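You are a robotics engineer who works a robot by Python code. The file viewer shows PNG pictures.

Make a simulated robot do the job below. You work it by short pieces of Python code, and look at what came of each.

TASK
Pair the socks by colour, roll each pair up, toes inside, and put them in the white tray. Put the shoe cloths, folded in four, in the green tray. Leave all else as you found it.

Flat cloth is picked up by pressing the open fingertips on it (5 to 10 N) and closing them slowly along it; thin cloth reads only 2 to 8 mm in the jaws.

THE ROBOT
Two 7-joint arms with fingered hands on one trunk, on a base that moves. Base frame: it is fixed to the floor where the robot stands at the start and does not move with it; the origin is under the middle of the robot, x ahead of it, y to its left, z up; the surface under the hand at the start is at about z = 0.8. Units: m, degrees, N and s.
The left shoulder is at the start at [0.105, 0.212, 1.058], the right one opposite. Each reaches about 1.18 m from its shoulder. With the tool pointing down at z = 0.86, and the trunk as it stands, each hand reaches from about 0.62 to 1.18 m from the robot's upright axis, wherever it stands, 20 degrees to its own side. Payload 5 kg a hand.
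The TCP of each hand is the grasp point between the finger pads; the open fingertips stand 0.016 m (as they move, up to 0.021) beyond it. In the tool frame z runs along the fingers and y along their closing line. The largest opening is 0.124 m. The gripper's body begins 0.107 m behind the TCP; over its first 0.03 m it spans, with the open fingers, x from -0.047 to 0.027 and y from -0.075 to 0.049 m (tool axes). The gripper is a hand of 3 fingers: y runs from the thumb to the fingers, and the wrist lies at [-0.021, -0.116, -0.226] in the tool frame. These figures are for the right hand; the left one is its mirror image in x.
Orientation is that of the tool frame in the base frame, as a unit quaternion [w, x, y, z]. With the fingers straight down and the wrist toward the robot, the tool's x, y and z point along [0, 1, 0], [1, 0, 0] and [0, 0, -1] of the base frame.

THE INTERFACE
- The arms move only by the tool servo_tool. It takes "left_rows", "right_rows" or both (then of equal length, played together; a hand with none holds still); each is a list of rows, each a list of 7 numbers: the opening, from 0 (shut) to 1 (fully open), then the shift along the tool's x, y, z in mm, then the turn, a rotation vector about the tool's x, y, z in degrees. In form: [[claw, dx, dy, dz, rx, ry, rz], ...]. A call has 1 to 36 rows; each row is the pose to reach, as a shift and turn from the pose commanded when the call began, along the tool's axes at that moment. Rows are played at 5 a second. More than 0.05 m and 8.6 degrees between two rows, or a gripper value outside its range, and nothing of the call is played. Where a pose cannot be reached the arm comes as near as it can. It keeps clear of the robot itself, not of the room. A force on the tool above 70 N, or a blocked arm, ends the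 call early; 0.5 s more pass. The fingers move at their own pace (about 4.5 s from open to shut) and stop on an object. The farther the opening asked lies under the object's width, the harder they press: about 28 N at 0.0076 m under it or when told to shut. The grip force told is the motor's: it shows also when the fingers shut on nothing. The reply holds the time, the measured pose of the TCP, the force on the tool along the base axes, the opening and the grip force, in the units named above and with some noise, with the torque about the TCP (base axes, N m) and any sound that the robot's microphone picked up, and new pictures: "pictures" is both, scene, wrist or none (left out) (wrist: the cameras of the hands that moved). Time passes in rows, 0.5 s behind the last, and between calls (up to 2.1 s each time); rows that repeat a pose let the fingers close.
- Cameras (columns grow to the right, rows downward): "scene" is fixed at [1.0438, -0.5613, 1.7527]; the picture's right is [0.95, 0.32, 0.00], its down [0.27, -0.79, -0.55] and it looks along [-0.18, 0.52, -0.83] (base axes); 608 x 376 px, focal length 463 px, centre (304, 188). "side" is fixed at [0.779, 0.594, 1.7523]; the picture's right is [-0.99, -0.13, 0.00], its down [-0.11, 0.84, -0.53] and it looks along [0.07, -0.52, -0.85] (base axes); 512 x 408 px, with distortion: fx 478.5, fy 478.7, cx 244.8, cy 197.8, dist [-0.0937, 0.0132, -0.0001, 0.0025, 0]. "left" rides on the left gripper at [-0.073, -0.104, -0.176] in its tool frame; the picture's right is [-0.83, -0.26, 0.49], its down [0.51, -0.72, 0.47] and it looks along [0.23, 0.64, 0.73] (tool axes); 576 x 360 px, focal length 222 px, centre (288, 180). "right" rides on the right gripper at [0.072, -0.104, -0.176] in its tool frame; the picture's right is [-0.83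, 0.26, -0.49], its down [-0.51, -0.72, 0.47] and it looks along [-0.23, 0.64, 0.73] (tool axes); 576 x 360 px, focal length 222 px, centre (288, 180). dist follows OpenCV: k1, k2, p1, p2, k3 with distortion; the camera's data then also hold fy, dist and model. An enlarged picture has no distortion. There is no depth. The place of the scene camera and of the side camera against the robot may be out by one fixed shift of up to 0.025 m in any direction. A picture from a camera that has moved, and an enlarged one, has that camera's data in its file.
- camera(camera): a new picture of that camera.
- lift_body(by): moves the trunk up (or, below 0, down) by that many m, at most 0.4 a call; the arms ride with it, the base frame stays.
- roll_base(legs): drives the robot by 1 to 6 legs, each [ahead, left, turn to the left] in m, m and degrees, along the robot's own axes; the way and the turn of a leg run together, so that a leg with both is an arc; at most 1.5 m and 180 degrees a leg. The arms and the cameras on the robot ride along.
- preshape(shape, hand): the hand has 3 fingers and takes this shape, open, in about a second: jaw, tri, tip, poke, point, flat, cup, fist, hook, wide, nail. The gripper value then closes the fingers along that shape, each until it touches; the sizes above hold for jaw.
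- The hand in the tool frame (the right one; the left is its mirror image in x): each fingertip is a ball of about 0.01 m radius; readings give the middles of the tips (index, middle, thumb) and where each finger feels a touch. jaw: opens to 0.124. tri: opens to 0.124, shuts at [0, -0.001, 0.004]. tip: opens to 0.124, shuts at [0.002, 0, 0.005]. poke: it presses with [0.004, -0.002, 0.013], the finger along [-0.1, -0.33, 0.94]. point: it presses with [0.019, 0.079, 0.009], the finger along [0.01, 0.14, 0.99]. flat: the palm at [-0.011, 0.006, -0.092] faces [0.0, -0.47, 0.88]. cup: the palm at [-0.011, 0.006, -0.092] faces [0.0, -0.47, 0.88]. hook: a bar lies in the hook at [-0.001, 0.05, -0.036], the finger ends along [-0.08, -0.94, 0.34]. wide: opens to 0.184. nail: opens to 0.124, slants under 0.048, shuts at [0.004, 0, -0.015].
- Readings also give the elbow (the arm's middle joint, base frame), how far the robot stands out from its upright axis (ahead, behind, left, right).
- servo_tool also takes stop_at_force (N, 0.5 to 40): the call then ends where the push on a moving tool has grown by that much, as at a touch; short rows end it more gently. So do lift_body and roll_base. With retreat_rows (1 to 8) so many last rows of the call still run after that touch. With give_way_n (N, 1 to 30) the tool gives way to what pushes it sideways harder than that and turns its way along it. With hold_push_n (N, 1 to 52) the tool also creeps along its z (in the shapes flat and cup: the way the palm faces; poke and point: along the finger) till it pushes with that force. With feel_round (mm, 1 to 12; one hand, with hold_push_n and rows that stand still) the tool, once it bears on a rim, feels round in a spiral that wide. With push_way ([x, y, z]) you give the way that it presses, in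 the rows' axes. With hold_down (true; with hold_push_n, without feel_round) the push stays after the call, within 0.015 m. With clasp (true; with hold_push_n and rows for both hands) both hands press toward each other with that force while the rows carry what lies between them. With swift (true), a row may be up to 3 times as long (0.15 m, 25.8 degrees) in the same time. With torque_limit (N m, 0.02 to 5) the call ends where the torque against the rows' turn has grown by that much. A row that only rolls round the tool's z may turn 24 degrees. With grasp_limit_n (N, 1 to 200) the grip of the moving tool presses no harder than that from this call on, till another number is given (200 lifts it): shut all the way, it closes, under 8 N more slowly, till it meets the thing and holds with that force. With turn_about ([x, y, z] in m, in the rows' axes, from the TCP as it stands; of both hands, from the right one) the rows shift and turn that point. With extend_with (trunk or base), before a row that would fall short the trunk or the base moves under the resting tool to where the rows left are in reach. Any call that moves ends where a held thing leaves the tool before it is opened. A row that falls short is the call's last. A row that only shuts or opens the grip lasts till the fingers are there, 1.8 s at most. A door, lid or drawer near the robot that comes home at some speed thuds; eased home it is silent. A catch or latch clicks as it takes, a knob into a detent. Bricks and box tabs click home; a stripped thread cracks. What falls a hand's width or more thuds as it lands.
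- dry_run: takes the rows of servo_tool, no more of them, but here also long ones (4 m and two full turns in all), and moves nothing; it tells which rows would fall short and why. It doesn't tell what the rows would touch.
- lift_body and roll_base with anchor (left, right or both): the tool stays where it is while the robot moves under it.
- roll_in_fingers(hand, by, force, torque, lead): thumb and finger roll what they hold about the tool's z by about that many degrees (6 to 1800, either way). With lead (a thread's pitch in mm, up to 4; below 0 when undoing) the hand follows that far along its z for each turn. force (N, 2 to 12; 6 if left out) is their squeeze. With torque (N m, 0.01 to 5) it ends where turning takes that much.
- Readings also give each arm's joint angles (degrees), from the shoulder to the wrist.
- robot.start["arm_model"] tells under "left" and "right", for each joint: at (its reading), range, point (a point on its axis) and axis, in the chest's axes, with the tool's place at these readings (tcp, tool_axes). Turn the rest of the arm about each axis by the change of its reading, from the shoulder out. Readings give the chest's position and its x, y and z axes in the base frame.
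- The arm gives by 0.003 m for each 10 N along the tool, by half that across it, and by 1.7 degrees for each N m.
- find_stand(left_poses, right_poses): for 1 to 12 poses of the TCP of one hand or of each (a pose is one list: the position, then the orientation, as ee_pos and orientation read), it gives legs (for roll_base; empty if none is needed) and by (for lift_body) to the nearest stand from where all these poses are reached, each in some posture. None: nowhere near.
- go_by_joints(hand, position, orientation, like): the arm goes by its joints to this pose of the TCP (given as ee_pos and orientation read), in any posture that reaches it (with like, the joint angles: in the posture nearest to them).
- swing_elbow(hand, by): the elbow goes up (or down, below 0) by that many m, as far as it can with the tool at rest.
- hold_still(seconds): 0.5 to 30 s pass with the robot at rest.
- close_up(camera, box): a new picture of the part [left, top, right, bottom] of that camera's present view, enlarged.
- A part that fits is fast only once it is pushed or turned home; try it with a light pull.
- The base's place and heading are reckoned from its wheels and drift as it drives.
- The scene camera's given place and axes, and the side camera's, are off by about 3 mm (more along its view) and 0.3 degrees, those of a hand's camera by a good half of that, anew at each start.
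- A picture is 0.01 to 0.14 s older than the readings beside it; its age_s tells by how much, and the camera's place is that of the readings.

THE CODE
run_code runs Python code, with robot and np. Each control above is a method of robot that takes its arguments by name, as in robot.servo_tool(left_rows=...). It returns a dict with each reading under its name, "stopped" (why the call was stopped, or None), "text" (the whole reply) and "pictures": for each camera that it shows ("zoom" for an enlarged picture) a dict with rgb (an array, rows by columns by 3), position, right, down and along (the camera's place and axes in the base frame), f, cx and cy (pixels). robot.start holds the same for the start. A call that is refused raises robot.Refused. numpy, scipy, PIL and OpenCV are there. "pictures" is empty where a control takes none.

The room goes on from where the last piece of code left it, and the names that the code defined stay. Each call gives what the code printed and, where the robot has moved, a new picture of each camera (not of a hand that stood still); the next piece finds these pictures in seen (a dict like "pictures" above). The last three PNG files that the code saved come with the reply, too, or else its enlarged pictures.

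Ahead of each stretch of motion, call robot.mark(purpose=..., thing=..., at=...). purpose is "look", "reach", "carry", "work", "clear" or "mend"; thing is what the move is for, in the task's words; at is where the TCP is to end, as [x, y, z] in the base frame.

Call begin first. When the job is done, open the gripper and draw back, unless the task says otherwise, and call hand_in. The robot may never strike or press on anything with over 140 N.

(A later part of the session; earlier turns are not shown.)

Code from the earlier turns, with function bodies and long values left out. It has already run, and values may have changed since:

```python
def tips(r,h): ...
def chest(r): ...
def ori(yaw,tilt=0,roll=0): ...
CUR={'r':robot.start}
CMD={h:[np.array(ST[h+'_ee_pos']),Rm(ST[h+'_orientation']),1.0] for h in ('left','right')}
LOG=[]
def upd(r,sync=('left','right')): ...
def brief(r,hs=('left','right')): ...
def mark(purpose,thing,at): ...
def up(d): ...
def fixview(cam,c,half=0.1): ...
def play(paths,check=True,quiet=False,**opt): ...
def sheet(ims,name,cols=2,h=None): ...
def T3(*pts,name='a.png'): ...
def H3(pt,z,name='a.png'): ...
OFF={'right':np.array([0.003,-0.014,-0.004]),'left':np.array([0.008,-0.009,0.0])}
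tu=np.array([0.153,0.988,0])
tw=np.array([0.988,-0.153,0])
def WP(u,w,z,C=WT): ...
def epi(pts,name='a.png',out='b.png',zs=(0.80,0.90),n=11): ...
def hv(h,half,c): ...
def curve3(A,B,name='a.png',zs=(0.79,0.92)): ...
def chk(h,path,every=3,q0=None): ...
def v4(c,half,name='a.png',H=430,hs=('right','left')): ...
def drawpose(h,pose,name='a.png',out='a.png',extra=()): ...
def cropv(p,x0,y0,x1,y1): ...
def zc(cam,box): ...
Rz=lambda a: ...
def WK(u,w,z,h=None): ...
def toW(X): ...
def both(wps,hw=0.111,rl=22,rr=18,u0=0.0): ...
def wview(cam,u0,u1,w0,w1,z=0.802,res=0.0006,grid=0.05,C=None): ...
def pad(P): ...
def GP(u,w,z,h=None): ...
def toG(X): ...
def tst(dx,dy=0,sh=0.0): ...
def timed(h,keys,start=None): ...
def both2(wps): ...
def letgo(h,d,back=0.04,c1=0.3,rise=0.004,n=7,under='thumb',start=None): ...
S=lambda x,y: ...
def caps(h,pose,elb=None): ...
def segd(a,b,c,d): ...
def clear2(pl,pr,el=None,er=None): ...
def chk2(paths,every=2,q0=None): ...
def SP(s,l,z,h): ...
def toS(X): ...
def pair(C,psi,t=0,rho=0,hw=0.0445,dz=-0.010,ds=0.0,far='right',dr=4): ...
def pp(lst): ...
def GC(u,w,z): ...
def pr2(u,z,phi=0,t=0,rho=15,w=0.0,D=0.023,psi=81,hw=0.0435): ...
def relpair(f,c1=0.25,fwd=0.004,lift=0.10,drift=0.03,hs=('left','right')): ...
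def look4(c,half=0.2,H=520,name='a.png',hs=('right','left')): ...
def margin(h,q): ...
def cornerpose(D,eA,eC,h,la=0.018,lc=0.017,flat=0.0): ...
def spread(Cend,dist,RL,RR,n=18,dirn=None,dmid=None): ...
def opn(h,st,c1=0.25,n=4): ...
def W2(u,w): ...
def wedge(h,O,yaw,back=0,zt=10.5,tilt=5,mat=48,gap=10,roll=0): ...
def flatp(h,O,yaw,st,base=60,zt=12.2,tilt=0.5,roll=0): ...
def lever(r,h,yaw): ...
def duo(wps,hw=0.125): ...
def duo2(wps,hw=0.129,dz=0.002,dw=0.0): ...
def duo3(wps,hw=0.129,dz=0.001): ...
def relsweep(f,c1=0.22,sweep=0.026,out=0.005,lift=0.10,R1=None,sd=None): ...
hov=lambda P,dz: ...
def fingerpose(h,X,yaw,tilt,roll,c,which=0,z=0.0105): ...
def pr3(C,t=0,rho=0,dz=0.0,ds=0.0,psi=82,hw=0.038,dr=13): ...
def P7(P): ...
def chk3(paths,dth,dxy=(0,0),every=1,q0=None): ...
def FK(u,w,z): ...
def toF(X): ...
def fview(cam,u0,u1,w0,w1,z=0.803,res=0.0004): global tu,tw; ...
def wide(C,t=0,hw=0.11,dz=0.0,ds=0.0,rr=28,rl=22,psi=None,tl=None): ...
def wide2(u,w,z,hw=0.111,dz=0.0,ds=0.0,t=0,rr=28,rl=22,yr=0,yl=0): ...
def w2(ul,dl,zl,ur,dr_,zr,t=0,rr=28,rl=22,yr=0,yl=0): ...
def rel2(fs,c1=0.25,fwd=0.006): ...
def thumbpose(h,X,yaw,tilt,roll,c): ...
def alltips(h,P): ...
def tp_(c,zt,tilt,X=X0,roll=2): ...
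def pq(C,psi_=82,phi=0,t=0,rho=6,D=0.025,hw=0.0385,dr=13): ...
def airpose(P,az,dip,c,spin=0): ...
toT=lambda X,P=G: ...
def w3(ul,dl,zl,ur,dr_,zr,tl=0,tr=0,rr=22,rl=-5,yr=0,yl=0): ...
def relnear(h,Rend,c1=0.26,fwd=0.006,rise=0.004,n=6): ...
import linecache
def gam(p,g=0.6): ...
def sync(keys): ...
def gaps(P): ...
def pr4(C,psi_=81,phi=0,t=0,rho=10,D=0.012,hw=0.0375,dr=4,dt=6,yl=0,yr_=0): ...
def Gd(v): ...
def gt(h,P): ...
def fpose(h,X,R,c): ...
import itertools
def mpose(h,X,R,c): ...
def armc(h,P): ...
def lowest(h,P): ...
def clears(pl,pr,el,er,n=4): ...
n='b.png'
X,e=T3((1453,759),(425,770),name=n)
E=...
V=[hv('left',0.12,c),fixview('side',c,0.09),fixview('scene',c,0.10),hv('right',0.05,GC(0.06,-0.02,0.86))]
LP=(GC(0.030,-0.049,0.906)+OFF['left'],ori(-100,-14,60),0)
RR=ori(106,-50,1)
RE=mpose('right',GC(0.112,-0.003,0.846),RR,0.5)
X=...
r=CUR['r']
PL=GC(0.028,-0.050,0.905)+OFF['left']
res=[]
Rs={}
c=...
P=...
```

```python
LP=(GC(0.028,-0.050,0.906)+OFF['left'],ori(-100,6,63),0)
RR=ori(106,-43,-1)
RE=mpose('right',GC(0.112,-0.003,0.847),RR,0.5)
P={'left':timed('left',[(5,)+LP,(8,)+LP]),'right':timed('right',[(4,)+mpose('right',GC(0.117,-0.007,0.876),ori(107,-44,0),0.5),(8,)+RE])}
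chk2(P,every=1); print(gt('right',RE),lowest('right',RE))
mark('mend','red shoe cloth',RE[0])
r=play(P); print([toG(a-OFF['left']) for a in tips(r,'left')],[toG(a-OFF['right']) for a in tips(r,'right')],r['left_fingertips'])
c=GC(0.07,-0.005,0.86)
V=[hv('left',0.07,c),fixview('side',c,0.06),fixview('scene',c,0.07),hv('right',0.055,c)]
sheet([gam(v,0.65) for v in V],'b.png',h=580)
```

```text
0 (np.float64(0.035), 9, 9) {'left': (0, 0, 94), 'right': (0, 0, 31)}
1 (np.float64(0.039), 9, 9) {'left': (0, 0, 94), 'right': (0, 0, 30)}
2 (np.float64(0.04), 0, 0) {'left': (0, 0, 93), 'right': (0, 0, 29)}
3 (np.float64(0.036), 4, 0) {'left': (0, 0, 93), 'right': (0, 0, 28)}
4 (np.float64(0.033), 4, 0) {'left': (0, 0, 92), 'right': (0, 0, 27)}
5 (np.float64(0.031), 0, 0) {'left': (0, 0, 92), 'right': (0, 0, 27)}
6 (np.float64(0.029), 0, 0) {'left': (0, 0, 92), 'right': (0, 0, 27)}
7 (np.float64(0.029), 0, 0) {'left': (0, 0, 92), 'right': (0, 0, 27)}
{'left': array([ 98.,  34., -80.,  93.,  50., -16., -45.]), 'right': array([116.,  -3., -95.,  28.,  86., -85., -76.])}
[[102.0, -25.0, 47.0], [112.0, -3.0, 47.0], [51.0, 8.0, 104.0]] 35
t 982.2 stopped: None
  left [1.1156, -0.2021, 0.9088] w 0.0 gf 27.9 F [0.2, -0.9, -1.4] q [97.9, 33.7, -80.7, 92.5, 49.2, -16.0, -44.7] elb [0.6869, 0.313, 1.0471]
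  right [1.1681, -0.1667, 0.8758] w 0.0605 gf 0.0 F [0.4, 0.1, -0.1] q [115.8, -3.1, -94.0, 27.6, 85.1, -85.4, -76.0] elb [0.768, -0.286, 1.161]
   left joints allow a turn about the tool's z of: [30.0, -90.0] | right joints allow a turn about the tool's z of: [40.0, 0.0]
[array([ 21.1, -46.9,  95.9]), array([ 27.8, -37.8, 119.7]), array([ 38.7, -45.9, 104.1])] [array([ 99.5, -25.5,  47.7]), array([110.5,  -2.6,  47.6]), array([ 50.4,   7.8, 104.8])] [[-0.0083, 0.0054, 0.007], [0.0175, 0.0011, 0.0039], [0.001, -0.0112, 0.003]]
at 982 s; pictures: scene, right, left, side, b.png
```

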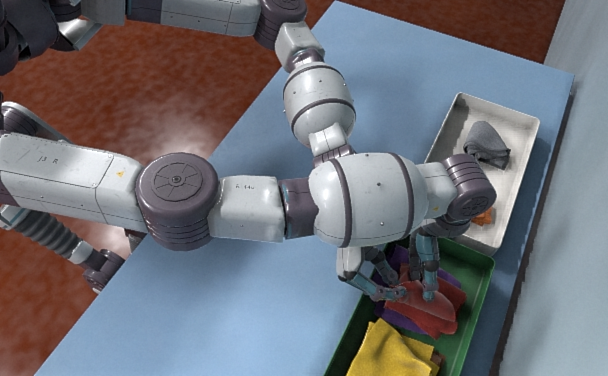

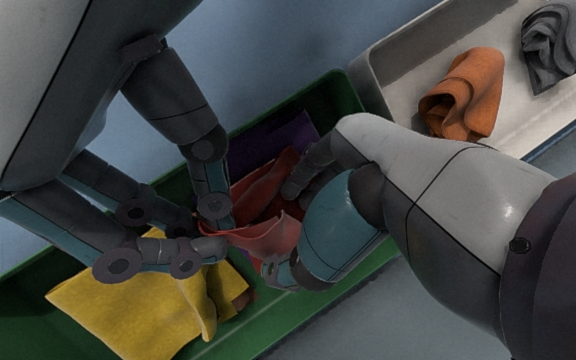

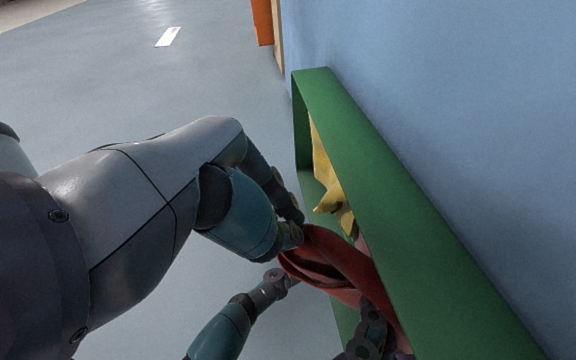

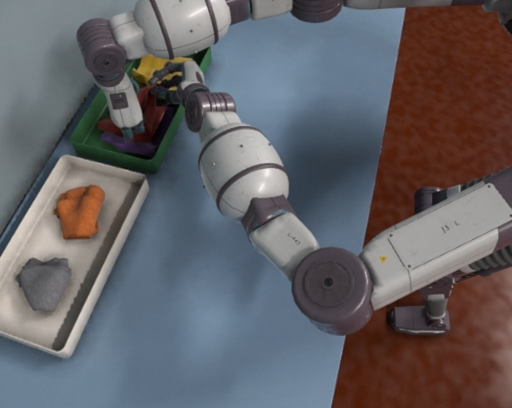

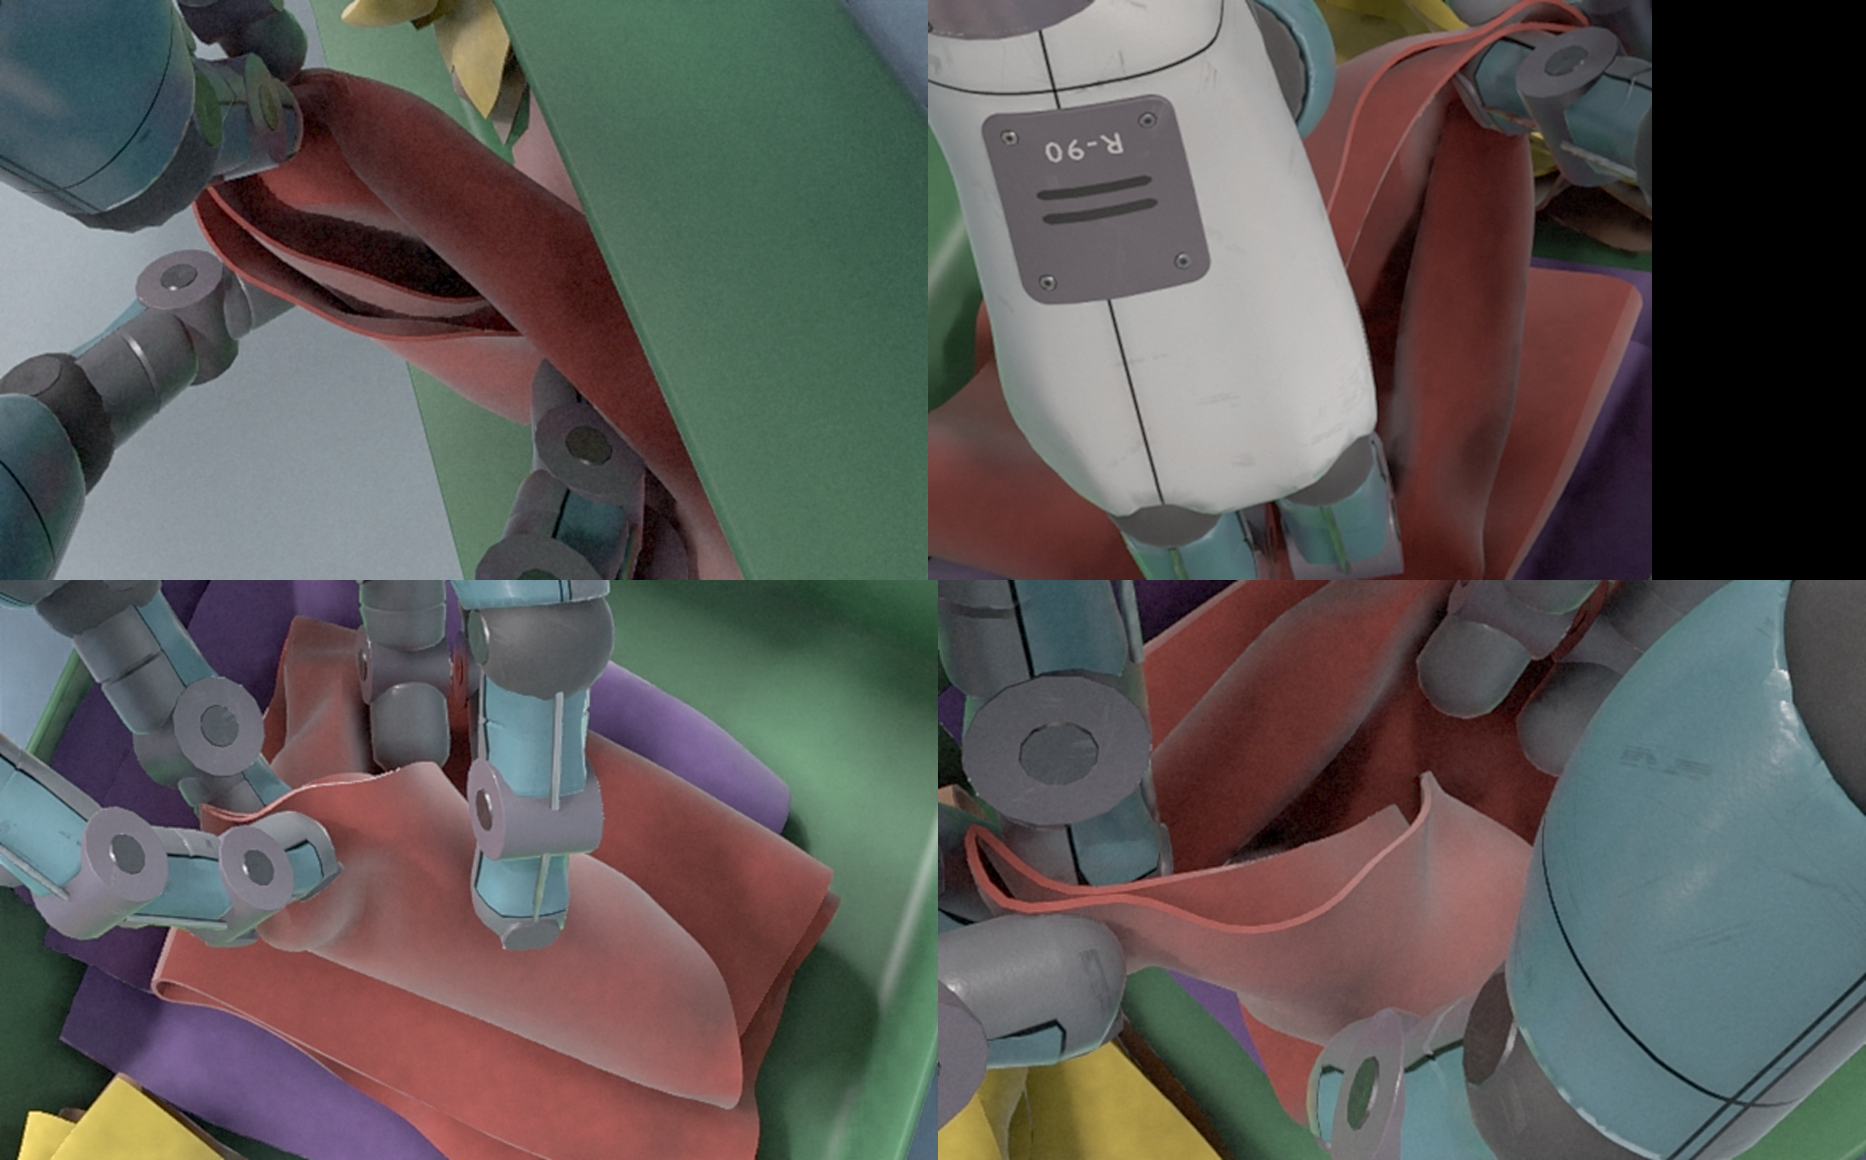

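```python
n='b.png'
X,e=T3((1425,772),(438,765),name=n); print('outer corner',toG(X),e)
E=curve3([(1130,888),(1200,872),(1280,853),(1340,830),(1397,805)],[(212,190),(240,225),(285,252),(340,270),(400,292),(450,300),(490,298),(540,295)],name=n,zs=(0.81,0.94)); print('inner edge',[toG(x).round().tolist() for x in E])
E=curve3([(1425,115),(1395,165),(1370,215),(1350,262)],[(212,190),(240,225),(285,252),(340,270),(400,292),(450,300),(490,298)],name=n,zs=(0.81,0.94)); print('inner edge2',[toG(x).round().tolist() for x in E])
E=curve3([(1200,920),(1260,930),(1320,915),(1370,865),(1420,820)],[(198,205),(215,250),(260,290),(320,315),(380,338),(450,335),(525,332)],name=n,zs=(0.81,0.94)); print('outer edge',[toG(x).round().tolist() for x in E])
for z in (0.835,0.845,0.855,0.865): print(z,toG(H3((1397,805),z,name=n)),toG(H3((1412,825),z,name=n)))
V=[hv('right',0.025,GC(0.08,-0.012,0.855)),hv('left',0.03,GC(0.08,-0.012,0.855))]
sheet([gam(v,0.5) for v in V],'a.png',h=560)
```

```text
outer corner [ 84.8 -21.6  72.2] [0.0012 0.0012]
(1130, 888) [([1.123, -0.199, 0.917], 39.7)]
(1200, 872) [([1.129, -0.192, 0.915], 0.8)]
(1280, 853) [([1.137, -0.184, 0.906], 0.6)]
(1340, 830) [([1.146, -0.178, 0.89], 0.8)]
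(1397, 805) [([1.163, -0.173, 0.851], 0.7), ([1.162, -0.173, 0.854], 0.3)]
inner edge [[44.0, -48.0, 117.0], [52.0, -44.0, 115.0], [61.0, -37.0, 106.0], [68.0, -29.0, 90.0], [76.0, -13.0, 51.0]]
(1425, 115) [([1.134, -0.186, 0.911], 0.7)]
(1395, 165) [([1.14, -0.181, 0.901], 1.1)]
(1370, 215) [([1.147, -0.178, 0.888], 0.7)]
(1350, 262) [([1.153, -0.174, 0.877], 0.6)]
inner edge2 [[58.0, -40.0, 111.0], [64.0, -34.0, 101.0], [69.0, -28.0, 88.0], [73.0, -23.0, 78.0]]
(1200, 920) [([1.133, -0.195, 0.919], 11.8)]
(1260, 930) [([1.14, -0.191, 0.918], 0.3)]
(1320, 915) [([1.145, -0.185, 0.914], 0.8)]
(1370, 865) [([1.148, -0.176, 0.905], 0.1)]
(1420, 820) [([1.155, -0.168, 0.888], 0.4)]
outer edge [[49.0, -39.0, 120.0], [55.0, -33.0, 118.0], [62.0, -28.0, 114.0], [70.0, -27.0, 106.0], [80.0, -22.0, 88.0]]
0.835 [74.8 -7.2 35. ] [75.  -1.6 35. ]
0.845 [ 75.3 -10.8  45. ] [75.6 -5.4 45. ]
0.855 [ 75.9 -14.4  55. ] [76.2 -9.3 55. ]
0.865 [ 76.4 -17.9  65. ] [ 76.7 -13.1  65. ]
at 982 s; pictures: a.png
```

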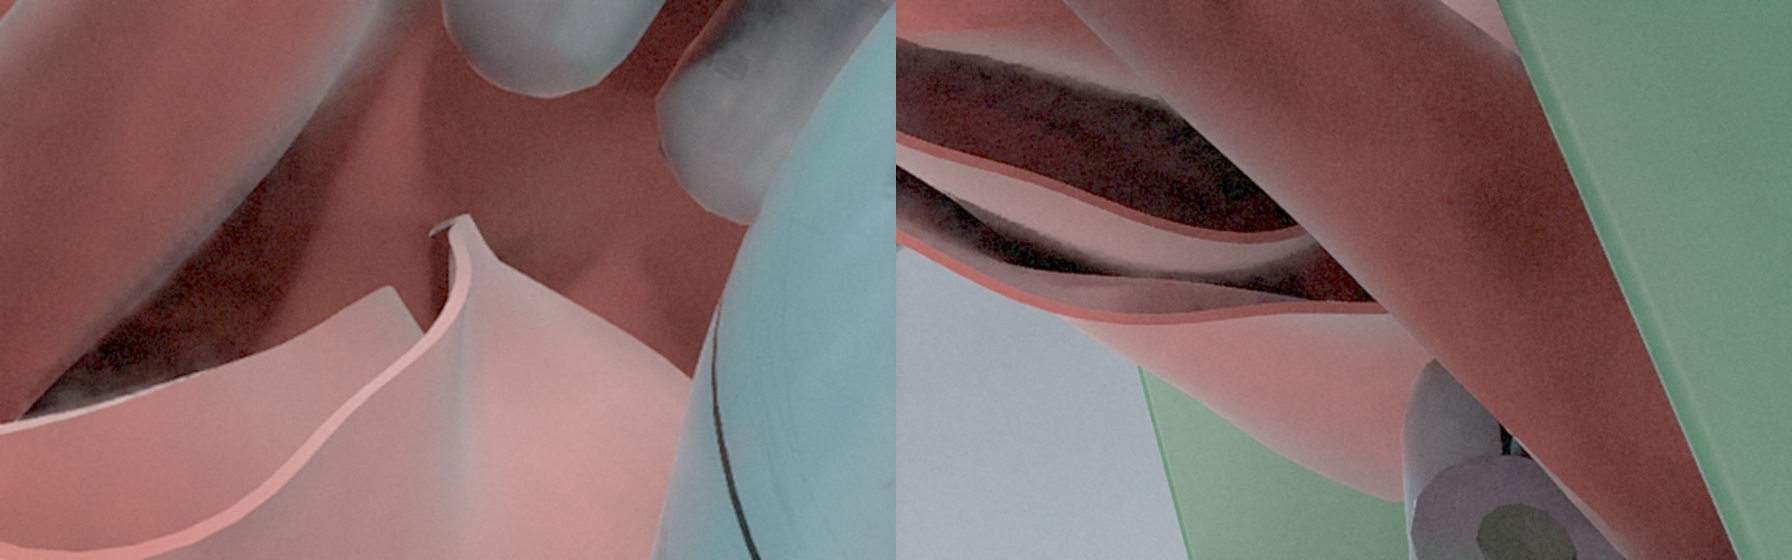

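```python
r=CUR['r']; ch=chest(r); Q0={h:np.array(r[h+'_joint angles']) for h in ('left','right')}
PL=GC(0.056,-0.050,0.940)+OFF['left']; res=[]; Rs={}
for yw,t,ro,c in itertools.product((92,104),(-28,-36,-44),(-8,-2),(0.6,)):
    Ps=[mpose('right',X,ori(yw,t,ro),c) for X in (GC(0.135,0.006,0.853),GC(0.095,0.010,0.845),GC(0.075,0.014,0.865))]
    A=[armc('right',p) for p in Ps]
    if max(a[1] for a in A)>0.001 or min(a[0][3] for a in A)<12: continue
    Rs[(yw,t,ro,c)]=(Ps,A)
print(list(Rs))
for ly,lt,lr in itertools.product((-100,),(6,16,26),(50,60,68)):
    P=(PL,ori(ly,lt,lr),0); q_,ep,ea,el=armc('left',P); print(ly,lt,lr,q_.round(),round(ep,4),lowest('left',P),el.round(2))
    for kr,(Ps,A) in Rs.items():
        cl=sorted(sum([clears(P,p,el,a[3]) for p,a in zip(Ps,A)],[]))[:4]
        res.append((cl,(ly,lt,lr),kr,int(A[0][0][3])))
res.sort(key=lambda x:-x[0][0][0])
for x in res[:16]: print(x)
```

```text
[(92, -28, -8, 0.6), (92, -28, -2, 0.6), (92, -36, -8, 0.6), (92, -44, -8, 0.6), (104, -28, -8, 0.6), (104, -36, -8, 0.6), (104, -44, -8, 0.6)]
-100 6 50 [115.  35. -95.  90.  89. -18. -63.] 0.0 81 [0.71 0.32 1.16]
-100 6 60 [107.  37. -88.  93.  62. -15. -48.] 0.0 78 [0.69 0.34 1.11]
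-100 6 68 [ 97.  37. -78.  95.  46. -15. -45.] 0.0 72 [0.67 0.34 1.05]
-100 16 50 [108.  37. -89.  89. 107. -15. -79.] 0.0001 79 [0.7  0.33 1.12]
-100 16 60 [107.  38. -91.  92.  67.  -4. -46.] 0.0001 72 [0.69 0.34 1.11]
-100 16 68 [ 93.  37. -75.  94.  48.  -7. -43.] 0.0 66 [0.66 0.34 1.03]
-100 26 50 [ 129.   32. -125.   87.   69.   21.  -17.] 0.0001 72 [0.72 0.3  1.25]
-100 26 60 [107.  38. -94.  91.  66.   7. -38.] 0.0001 65 [0.69 0.35 1.11]
-100 26 68 [ 89.  37. -72.  93.  50.   0. -41.] 0.0 60 [0.65 0.34 1.  ]
([(5, 4, 1), (10, 0, 1), (10, 4, 1), (15, 0, 3)], (-100, 6, 68), (92, -28, -2, 0.6), 21)
([(5, 4, 1), (9, 4, 1), (10, 0, 1), (15, 0, 3)], (-100, 16, 68), (92, -28, -2, 0.6), 21)
([(5, 4, 1), (8, 4, 1), (11, 0, 1), (15, 4, 6)], (-100, 26, 68), (92, -28, -2, 0.6), 21)
([(4, 4, 1), (8, 4, 1), (10, 0, 1), (15, 0, 3)], (-100, 6, 60), (92, -28, -2, 0.6), 21)
([(4, 4, 1), (6, 1, 3), (8, 1, 6), (9, 0, 3)], (-100, 6, 68), (104, -44, -8, 0.6), 33)
([(4, 4, 1), (7, 4, 1), (11, 0, 1), (15, 0, 3)], (-100, 16, 60), (92, -28, -2, 0.6), 21)
([(4, 4, 1), (6, 4, 1), (11, 0, 1), (16, 0, 3)], (-100, 26, 60), (92, -28, -2, 0.6), 21)
([(3, 4, 1), (6, 4, 1), (11, 0, 1), (14, 6, 9)], (-100, 6, 50), (92, -28, -2, 0.6), 21)
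([(3, 1, 6), (3, 4, 1), (4, 1, 3), (6, 1, 6)], (-100, 6, 60), (104, -44, -8, 0.6), 33)
([(3, 4, 1), (6, 4, 1), (11, 0, 1), (15, 0, 3)], (-100, 16, 50), (92, -28, -2, 0.6), 21)
([(3, 4, 1), (5, 1, 3), (9, 0, 3), (9, 1, 6)], (-100, 16, 68), (104, -44, -8, 0.6), 33)
([(3, 4, 1), (5, 4, 1), (12, 0, 1), (15, 0, 3)], (-100, 26, 50), (92, -28, -2, 0.6), 21)
([(2, 0, 3), (3, 1, 3), (3, 1, 6), (3, 4, 1)], (-100, 6, 60), (104, -36, -8, 0.6), 34)
([(2, 0, 3), (4, 4, 1), (7, 1, 3), (7, 1, 6)], (-100, 6, 68), (104, -36, -8, 0.6), 34)
([(2, 0, 3), (2, 4, 1), (3, 1, 3), (3, 1, 6)], (-100, 16, 60), (104, -36, -8, 0.6), 34)
([(2, 1, 3), (2, 4, 1), (4, 1, 6), (5, 1, 6)], (-100, 16, 60), (104, -44, -8, 0.6), 33)
at 982 s; pictures: none, as the robot has not moved
```

```python
seen_=set()
for r_ in LOG:
    for h in ('right','left'):
        if r_.get(h+'_shape') not in (None,'jaw'):
            key=(h,r_[h+'_shape'],round(r_[h+'_width'],2))
            if key not in seen_: seen_.add(key); print(r_['time_s'],key,r_[h+'_fingertips'])
print(set(r_.get('right_shape') for r_ in LOG),set(r_.get('left_shape') for r_ in LOG))
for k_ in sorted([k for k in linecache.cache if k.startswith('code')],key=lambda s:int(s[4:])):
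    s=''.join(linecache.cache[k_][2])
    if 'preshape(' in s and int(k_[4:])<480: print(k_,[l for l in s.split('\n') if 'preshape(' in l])
```

```text
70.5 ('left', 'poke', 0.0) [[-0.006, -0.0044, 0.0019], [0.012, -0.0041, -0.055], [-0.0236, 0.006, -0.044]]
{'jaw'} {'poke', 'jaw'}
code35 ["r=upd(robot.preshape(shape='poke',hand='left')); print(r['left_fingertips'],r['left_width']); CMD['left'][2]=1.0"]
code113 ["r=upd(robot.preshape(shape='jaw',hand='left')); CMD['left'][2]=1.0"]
at 982 s; pictures: none, as the robot has not moved
```

```python
p0=CMD['right'][0].copy()
RB=(p0+tu*0.028-tw*0.007+up(0.040),ori(106,-43,-3),0.6)
P={'right':timed('right',[(4,)+RB])}; chk2(P,every=1); print(gt('right',RB),gt('right',(RB[0],RB[1],1.0)),lowest('right',(RB[0],RB[1],1.0)))
a=armc('right',RB); print(clears(CMD['left'],(RB[0],RB[1],1.0),np.array(CUR['r']['left_elbow']),a[3]))
```

```text
0 (np.float64(0.03), 0, 0) {'left': (0, 0, 92), 'right': (0, 0, 28)}
1 (np.float64(0.035), 0, 0) {'left': (0, 0, 92), 'right': (0, 0, 29)}
2 (np.float64(0.044), 0, 0) {'left': (0, 0, 92), 'right': (0, 0, 30)}
3 (np.float64(0.049), 0, 0) {'left': (0, 0, 92), 'right': (0, 0, 31)}
{'left': array([ 98.,  34., -81.,  93.,  49., -16., -45.]), 'right': array([118.,  -3., -93.,  31.,  85., -86., -74.])}
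[[133.0, -33.0, 82.0], [144.0, -12.0, 83.0], [74.0, 3.0, 148.0]] [[150.0, -41.0, 65.0], [161.0, -20.0, 66.0], [58.0, 10.0, 165.0]] 27
[(52, 4, 0), (56, 9, 9), (59, 0, 0), (62, 7, 9)]
at 982 s; pictures: none, as the robot has not moved
```

```python
mark('mend','red shoe cloth',RB[0])
r=play(P,quiet=True)
r=upd(robot.preshape(shape='tip',hand='right'),sync=()); CMD['right'][2]=1.0
brief(r,('right',)); print(r['right_fingertips'],[toG(a-OFF['right']) for a in tips(r,'right')],r['left_width'])
c=GC(0.09,-0.01,0.88)
V=[hv('left',0.10,c),fixview('side',c,0.08),fixview('scene',c,0.08),hv('right',0.08,c)]
sheet([gam(v,0.65) for v in V],'b.png',h=560)
```

```text
t 984.7 stopped: None
  right [1.165, -0.1375, 0.9159] w 0.1175 gf 0.0 F [0.1, 0.0, -0.7] q [119.1, -3.3, -95.5, 31.0, 87.9, -86.0, -73.6] elb [0.77, -0.2838, 1.1861]
[[0.0015, 0.0678, 0.0041], [-0.0136, -0.0037, -0.0551], [-0.0007, -0.0719, 0.0017]] [array([150.7, -34.6,  69.8]), array([145.1, -18.6, 162.3]), array([ 60. ,   9.5, 166.5])] 0.0
at 986 s; pictures: scene, right, side, b.png
```

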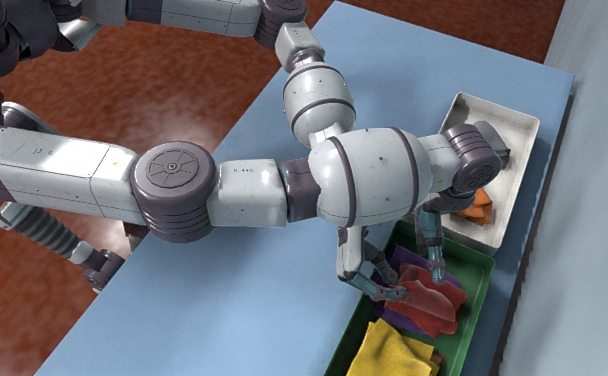

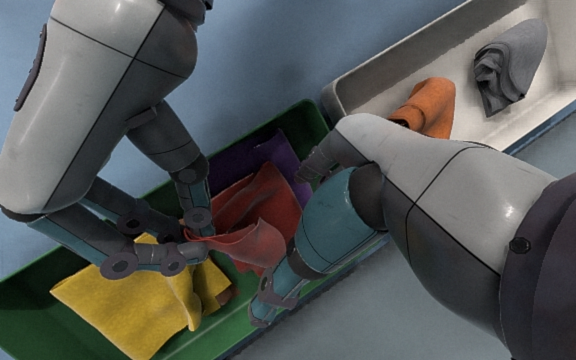

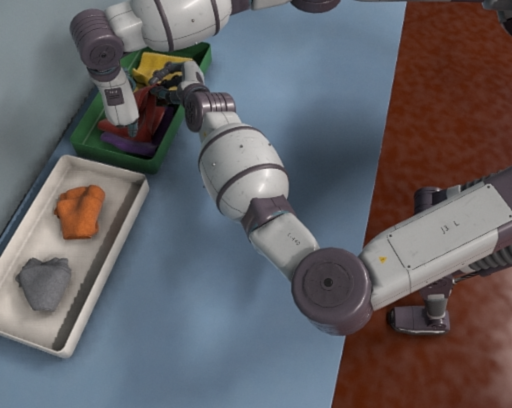

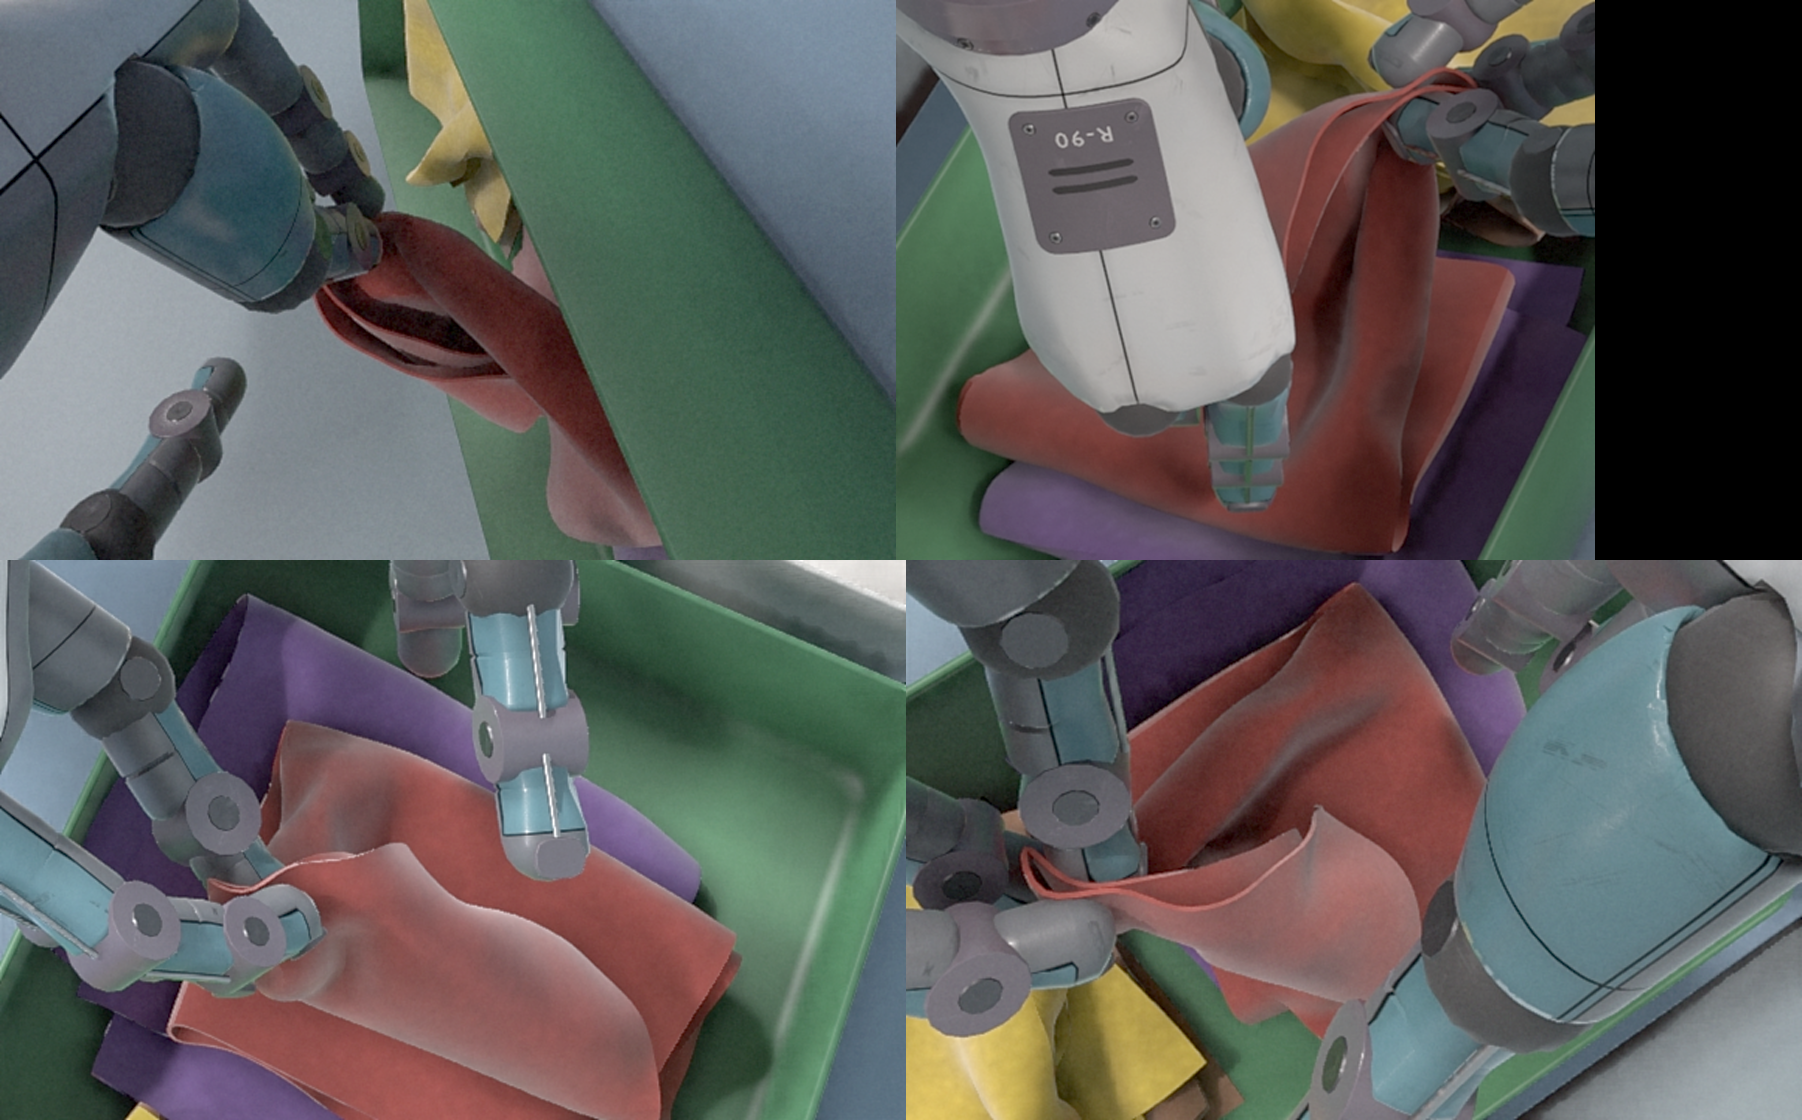

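```python
def ipose(X,R,c): return (np.array(X)+OFF['right']-R@np.array([0.002,0.0105+0.059*c,0.005]),R,c)
r=CUR['r']; ch=chest(r); Q0={h:np.array(r[h+'_joint angles']) for h in ('left','right')}; elL=np.array(r['left_elbow'])
for yw,t,ro in [(106,-43,-1),(110,-43,1),(114,-43,2),(110,-38,2),(110,-48,2)]:
    out=[]
    for X in (GC(0.105,-0.027,0.853),GC(0.08,-0.026,0.852),GC(0.062,-0.023,0.855)):
        p=ipose(X,ori(yw,t,ro),0.62); a=armc('right',p); out.append((clears(CMD['left'],p,elL,a[3],2),int(a[0][3])))
    print(yw,t,ro,out)
for X,o,c in [(GC(0.060,0.0,0.862),(106,-43,-3),0.55),(GC(0.056,0.02,0.872),(100,-42,-8),0.45),(GC(0.052,0.035,0.882),(95,-40,-12),0.35)]:
    p=ipose(X,ori(*o),c); a=armc('right',p); print(o,clears(CMD['left'],p,elL,a[3],3),int(a[0][3]),round(a[1],4),gt('right',p)[2])
```

```text
106 -43 -1 [([(23, 4, 0), (26, 0, 0)], 32), ([(16, 4, 0), (19, 4, 1)], 37), ([(14, 1, 3), (17, 4, 1)], 40)]
110 -43 1 [([(28, 4, 0), (30, 0, 0)], 29), ([(20, 4, 0), (22, 4, 1)], 35), ([(13, 1, 3), (20, 4, 1)], 37)]
114 -43 2 [([(33, 4, 0), (34, 0, 0)], 28), ([(24, 4, 0), (25, 4, 1)], 34), ([(11, 1, 3), (21, 0, 3)], 36)]
110 -38 2 [([(28, 4, 0), (31, 0, 0)], 24), ([(19, 4, 1), (21, 4, 0)], 31), ([(12, 1, 3), (20, 4, 1)], 33)]
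110 -48 2 [([(29, 4, 0), (30, 0, 0)], 27), ([(19, 4, 0), (26, 4, 1)], 33), ([(18, 1, 3), (22, 4, 0)], 36)]
(106, -43, -3) [(26, 1, 3), (30, 0, 2), (32, 0, 3)] 33 0.0002 [3.0, 28.0, 122.0]
(100, -42, -8) [(36, 0, 2), (37, 0, 3), (39, 1, 3)] 33 0.0 [4.0, 40.0, 123.0]
(95, -40, -12) [(44, 0, 2), (44, 0, 3), (50, 4, 1)] 33 0.0 [6.0, 48.0, 124.0]
at 986 s; pictures: none, as the robot has not moved
```

```python
RR=ori(110,-47,2)
keys=[(5,)+ipose(GC(0.122,-0.030,0.862),ori(108,-45,0),0.80),(9,)+ipose(GC(0.096,-0.028,0.852),RR,0.64),(13,)+ipose(GC(0.064,-0.024,0.854),RR,0.62)]
P={'right':timed('right',keys)}; chk2(P,every=2)
mark('mend','red shoe cloth',keys[-1][1])
r=play(P); print(r['right_fingertips'],[toG(a-OFF['right']) for a in tips(r,'right')],r['left_width'],r['left_contact_force'])
c=GC(0.07,-0.015,0.865)
V=[hv('left',0.06,c),fixview('side',c,0.055),fixview('scene',c,0.065),hv('right',0.05,c)]
sheet([gam(v,0.6) for v in V],'b.png',h=560)
```

```text
0 (np.float64(0.051), 4, 0) {'left': (0, 0, 92), 'right': (0, 0, 30)}
2 (np.float64(0.045), 4, 0) {'left': (0, 0, 92), 'right': (0, 0, 29)}
4 (np.float64(0.037), 4, 0) {'left': (0, 0, 92), 'right': (0, 0, 28)}
6 (np.float64(0.029), 4, 0) {'left': (0, 0, 92), 'right': (0, 0, 29)}
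8 (np.float64(0.023), 4, 0) {'left': (0, 0, 92), 'right': (0, 0, 30)}
10 (np.float64(0.02), 4, 0) {'left': (0, 0, 92), 'right': (0, 0, 33)}
12 (np.float64(0.019), 1, 3) {'left': (0, 0, 92), 'right': (0, 0, 36)}
{'left': array([ 98.,  34., -81.,  93.,  49., -16., -45.]), 'right': array([118.,   2., -98.,  36.,  86., -87., -74.])}
t 989.0 stopped: None
  right [1.1601, -0.2066, 0.8886] w 0.0775 gf 0.1 F [0.6, 0.3, -0.5] q [117.4, 2.3, -96.5, 36.4, 84.6, -87.8, -74.4] elb [0.7719, -0.3311, 1.171]
   right joints allow a turn about the tool's z of: [50.0, -10.0]
[[0.0, 0.0482, 0.006], [-0.0132, -0.004, -0.0567], [0.0011, -0.0498, 0.0044]] [array([ 64.6, -21.9,  52.3]), array([ 80.4, -13.2, 133. ]), array([  6.4,   8.7, 124.9])] 0.0 [0.1, -1.3, -1.3]
at 989 s; pictures: scene, right, side, b.png
```

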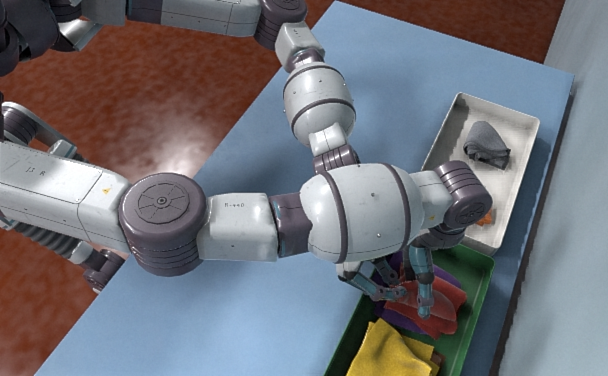

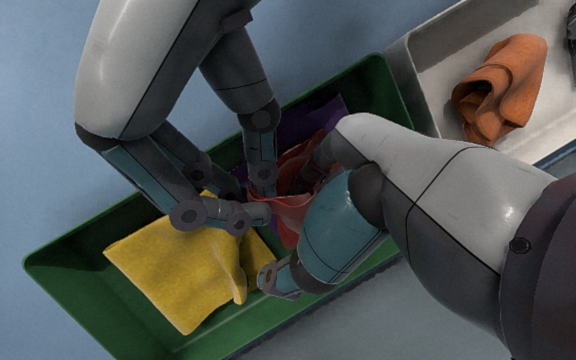

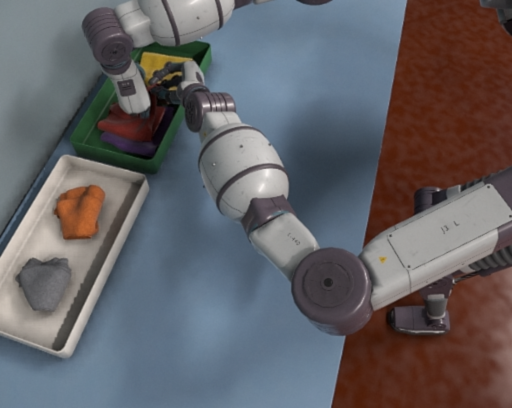

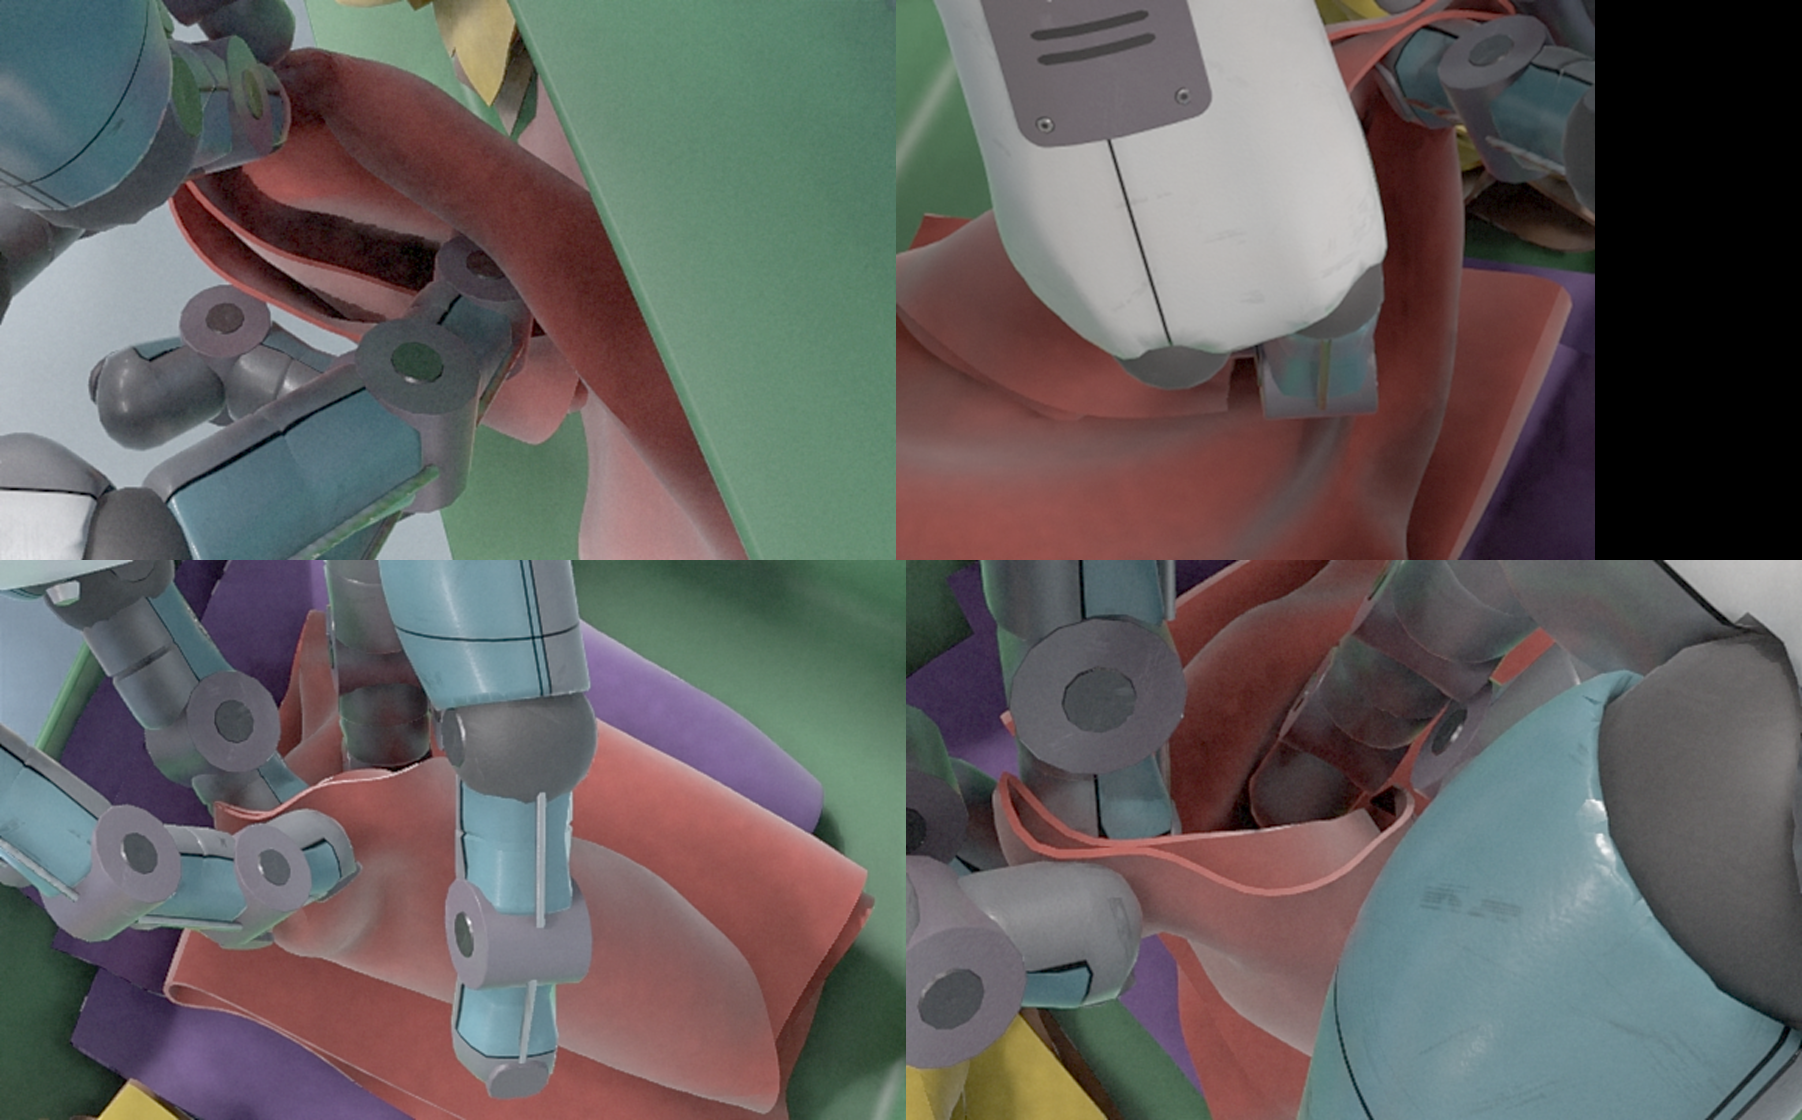

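```python
keys=[(3,)+ipose(GC(0.056,-0.013,0.859),ori(110,-47,1),0.62),(6,)+ipose(GC(0.053,0.004,0.868),ori(107,-47,-3),0.60),(9,)+ipose(GC(0.051,0.017,0.880),ori(103,-46,-7),0.56)]
P={'right':timed('right',keys)}; chk2(P,every=2)
mark('mend','red shoe cloth',keys[-1][1])
r=play(P); print(r['right_fingertips'],[toG(a-OFF['right']) for a in tips(r,'right')],r['left_width'],r['left_contact_force'])
c=GC(0.06,0.01,0.88)
V=[hv('left',0.07,c),fixview('side',c,0.06),fixview('scene',c,0.07),hv('right',0.06,c)]
sheet([gam(v,0.6) for v in V],'b.png',h=560)
```

```text
0 (np.float64(0.018), 1, 3) {'left': (0, 0, 92), 'right': (0, 0, 36)}
2 (np.float64(0.017), 1, 3) {'left': (0, 0, 92), 'right': (0, 0, 34)}
4 (np.float64(0.021), 1, 3) {'left': (0, 0, 92), 'right': (0, 0, 34)}
6 (np.float64(0.026), 0, 2) {'left': (0, 0, 92), 'right': (0, 0, 34)}
8 (np.float64(0.029), 0, 2) {'left': (0, 0, 92), 'right': (0, 0, 34)}
{'left': array([ 98.,  34., -81.,  93.,  49., -16., -45.]), 'right': array([119.,   4., -96.,  35.,  84., -83., -76.])}
t 991.3 stopped: None
  right [1.1939, -0.2255, 0.9123] w 0.0694 gf 0.0 F [0.4, 0.2, -0.4] q [119.2, 3.9, -96.8, 35.7, 84.8, -82.5, -75.5] elb [0.773, -0.3441, 1.187]
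   right joints allow a turn about the tool's z of: [70.0, -10.0]
[[0.0007, 0.0439, 0.0046], [-0.0132, -0.004, -0.0567], [-0.0001, -0.0456, 0.0036]] [array([51.3, 18.1, 80.5]), array([ 64.4,  19.3, 158.4]), array([ -5.5,  41.4, 145.6])] 0.0 [0.4, -1.1, -1.3]
at 992 s; pictures: scene, right, side, b.png
```

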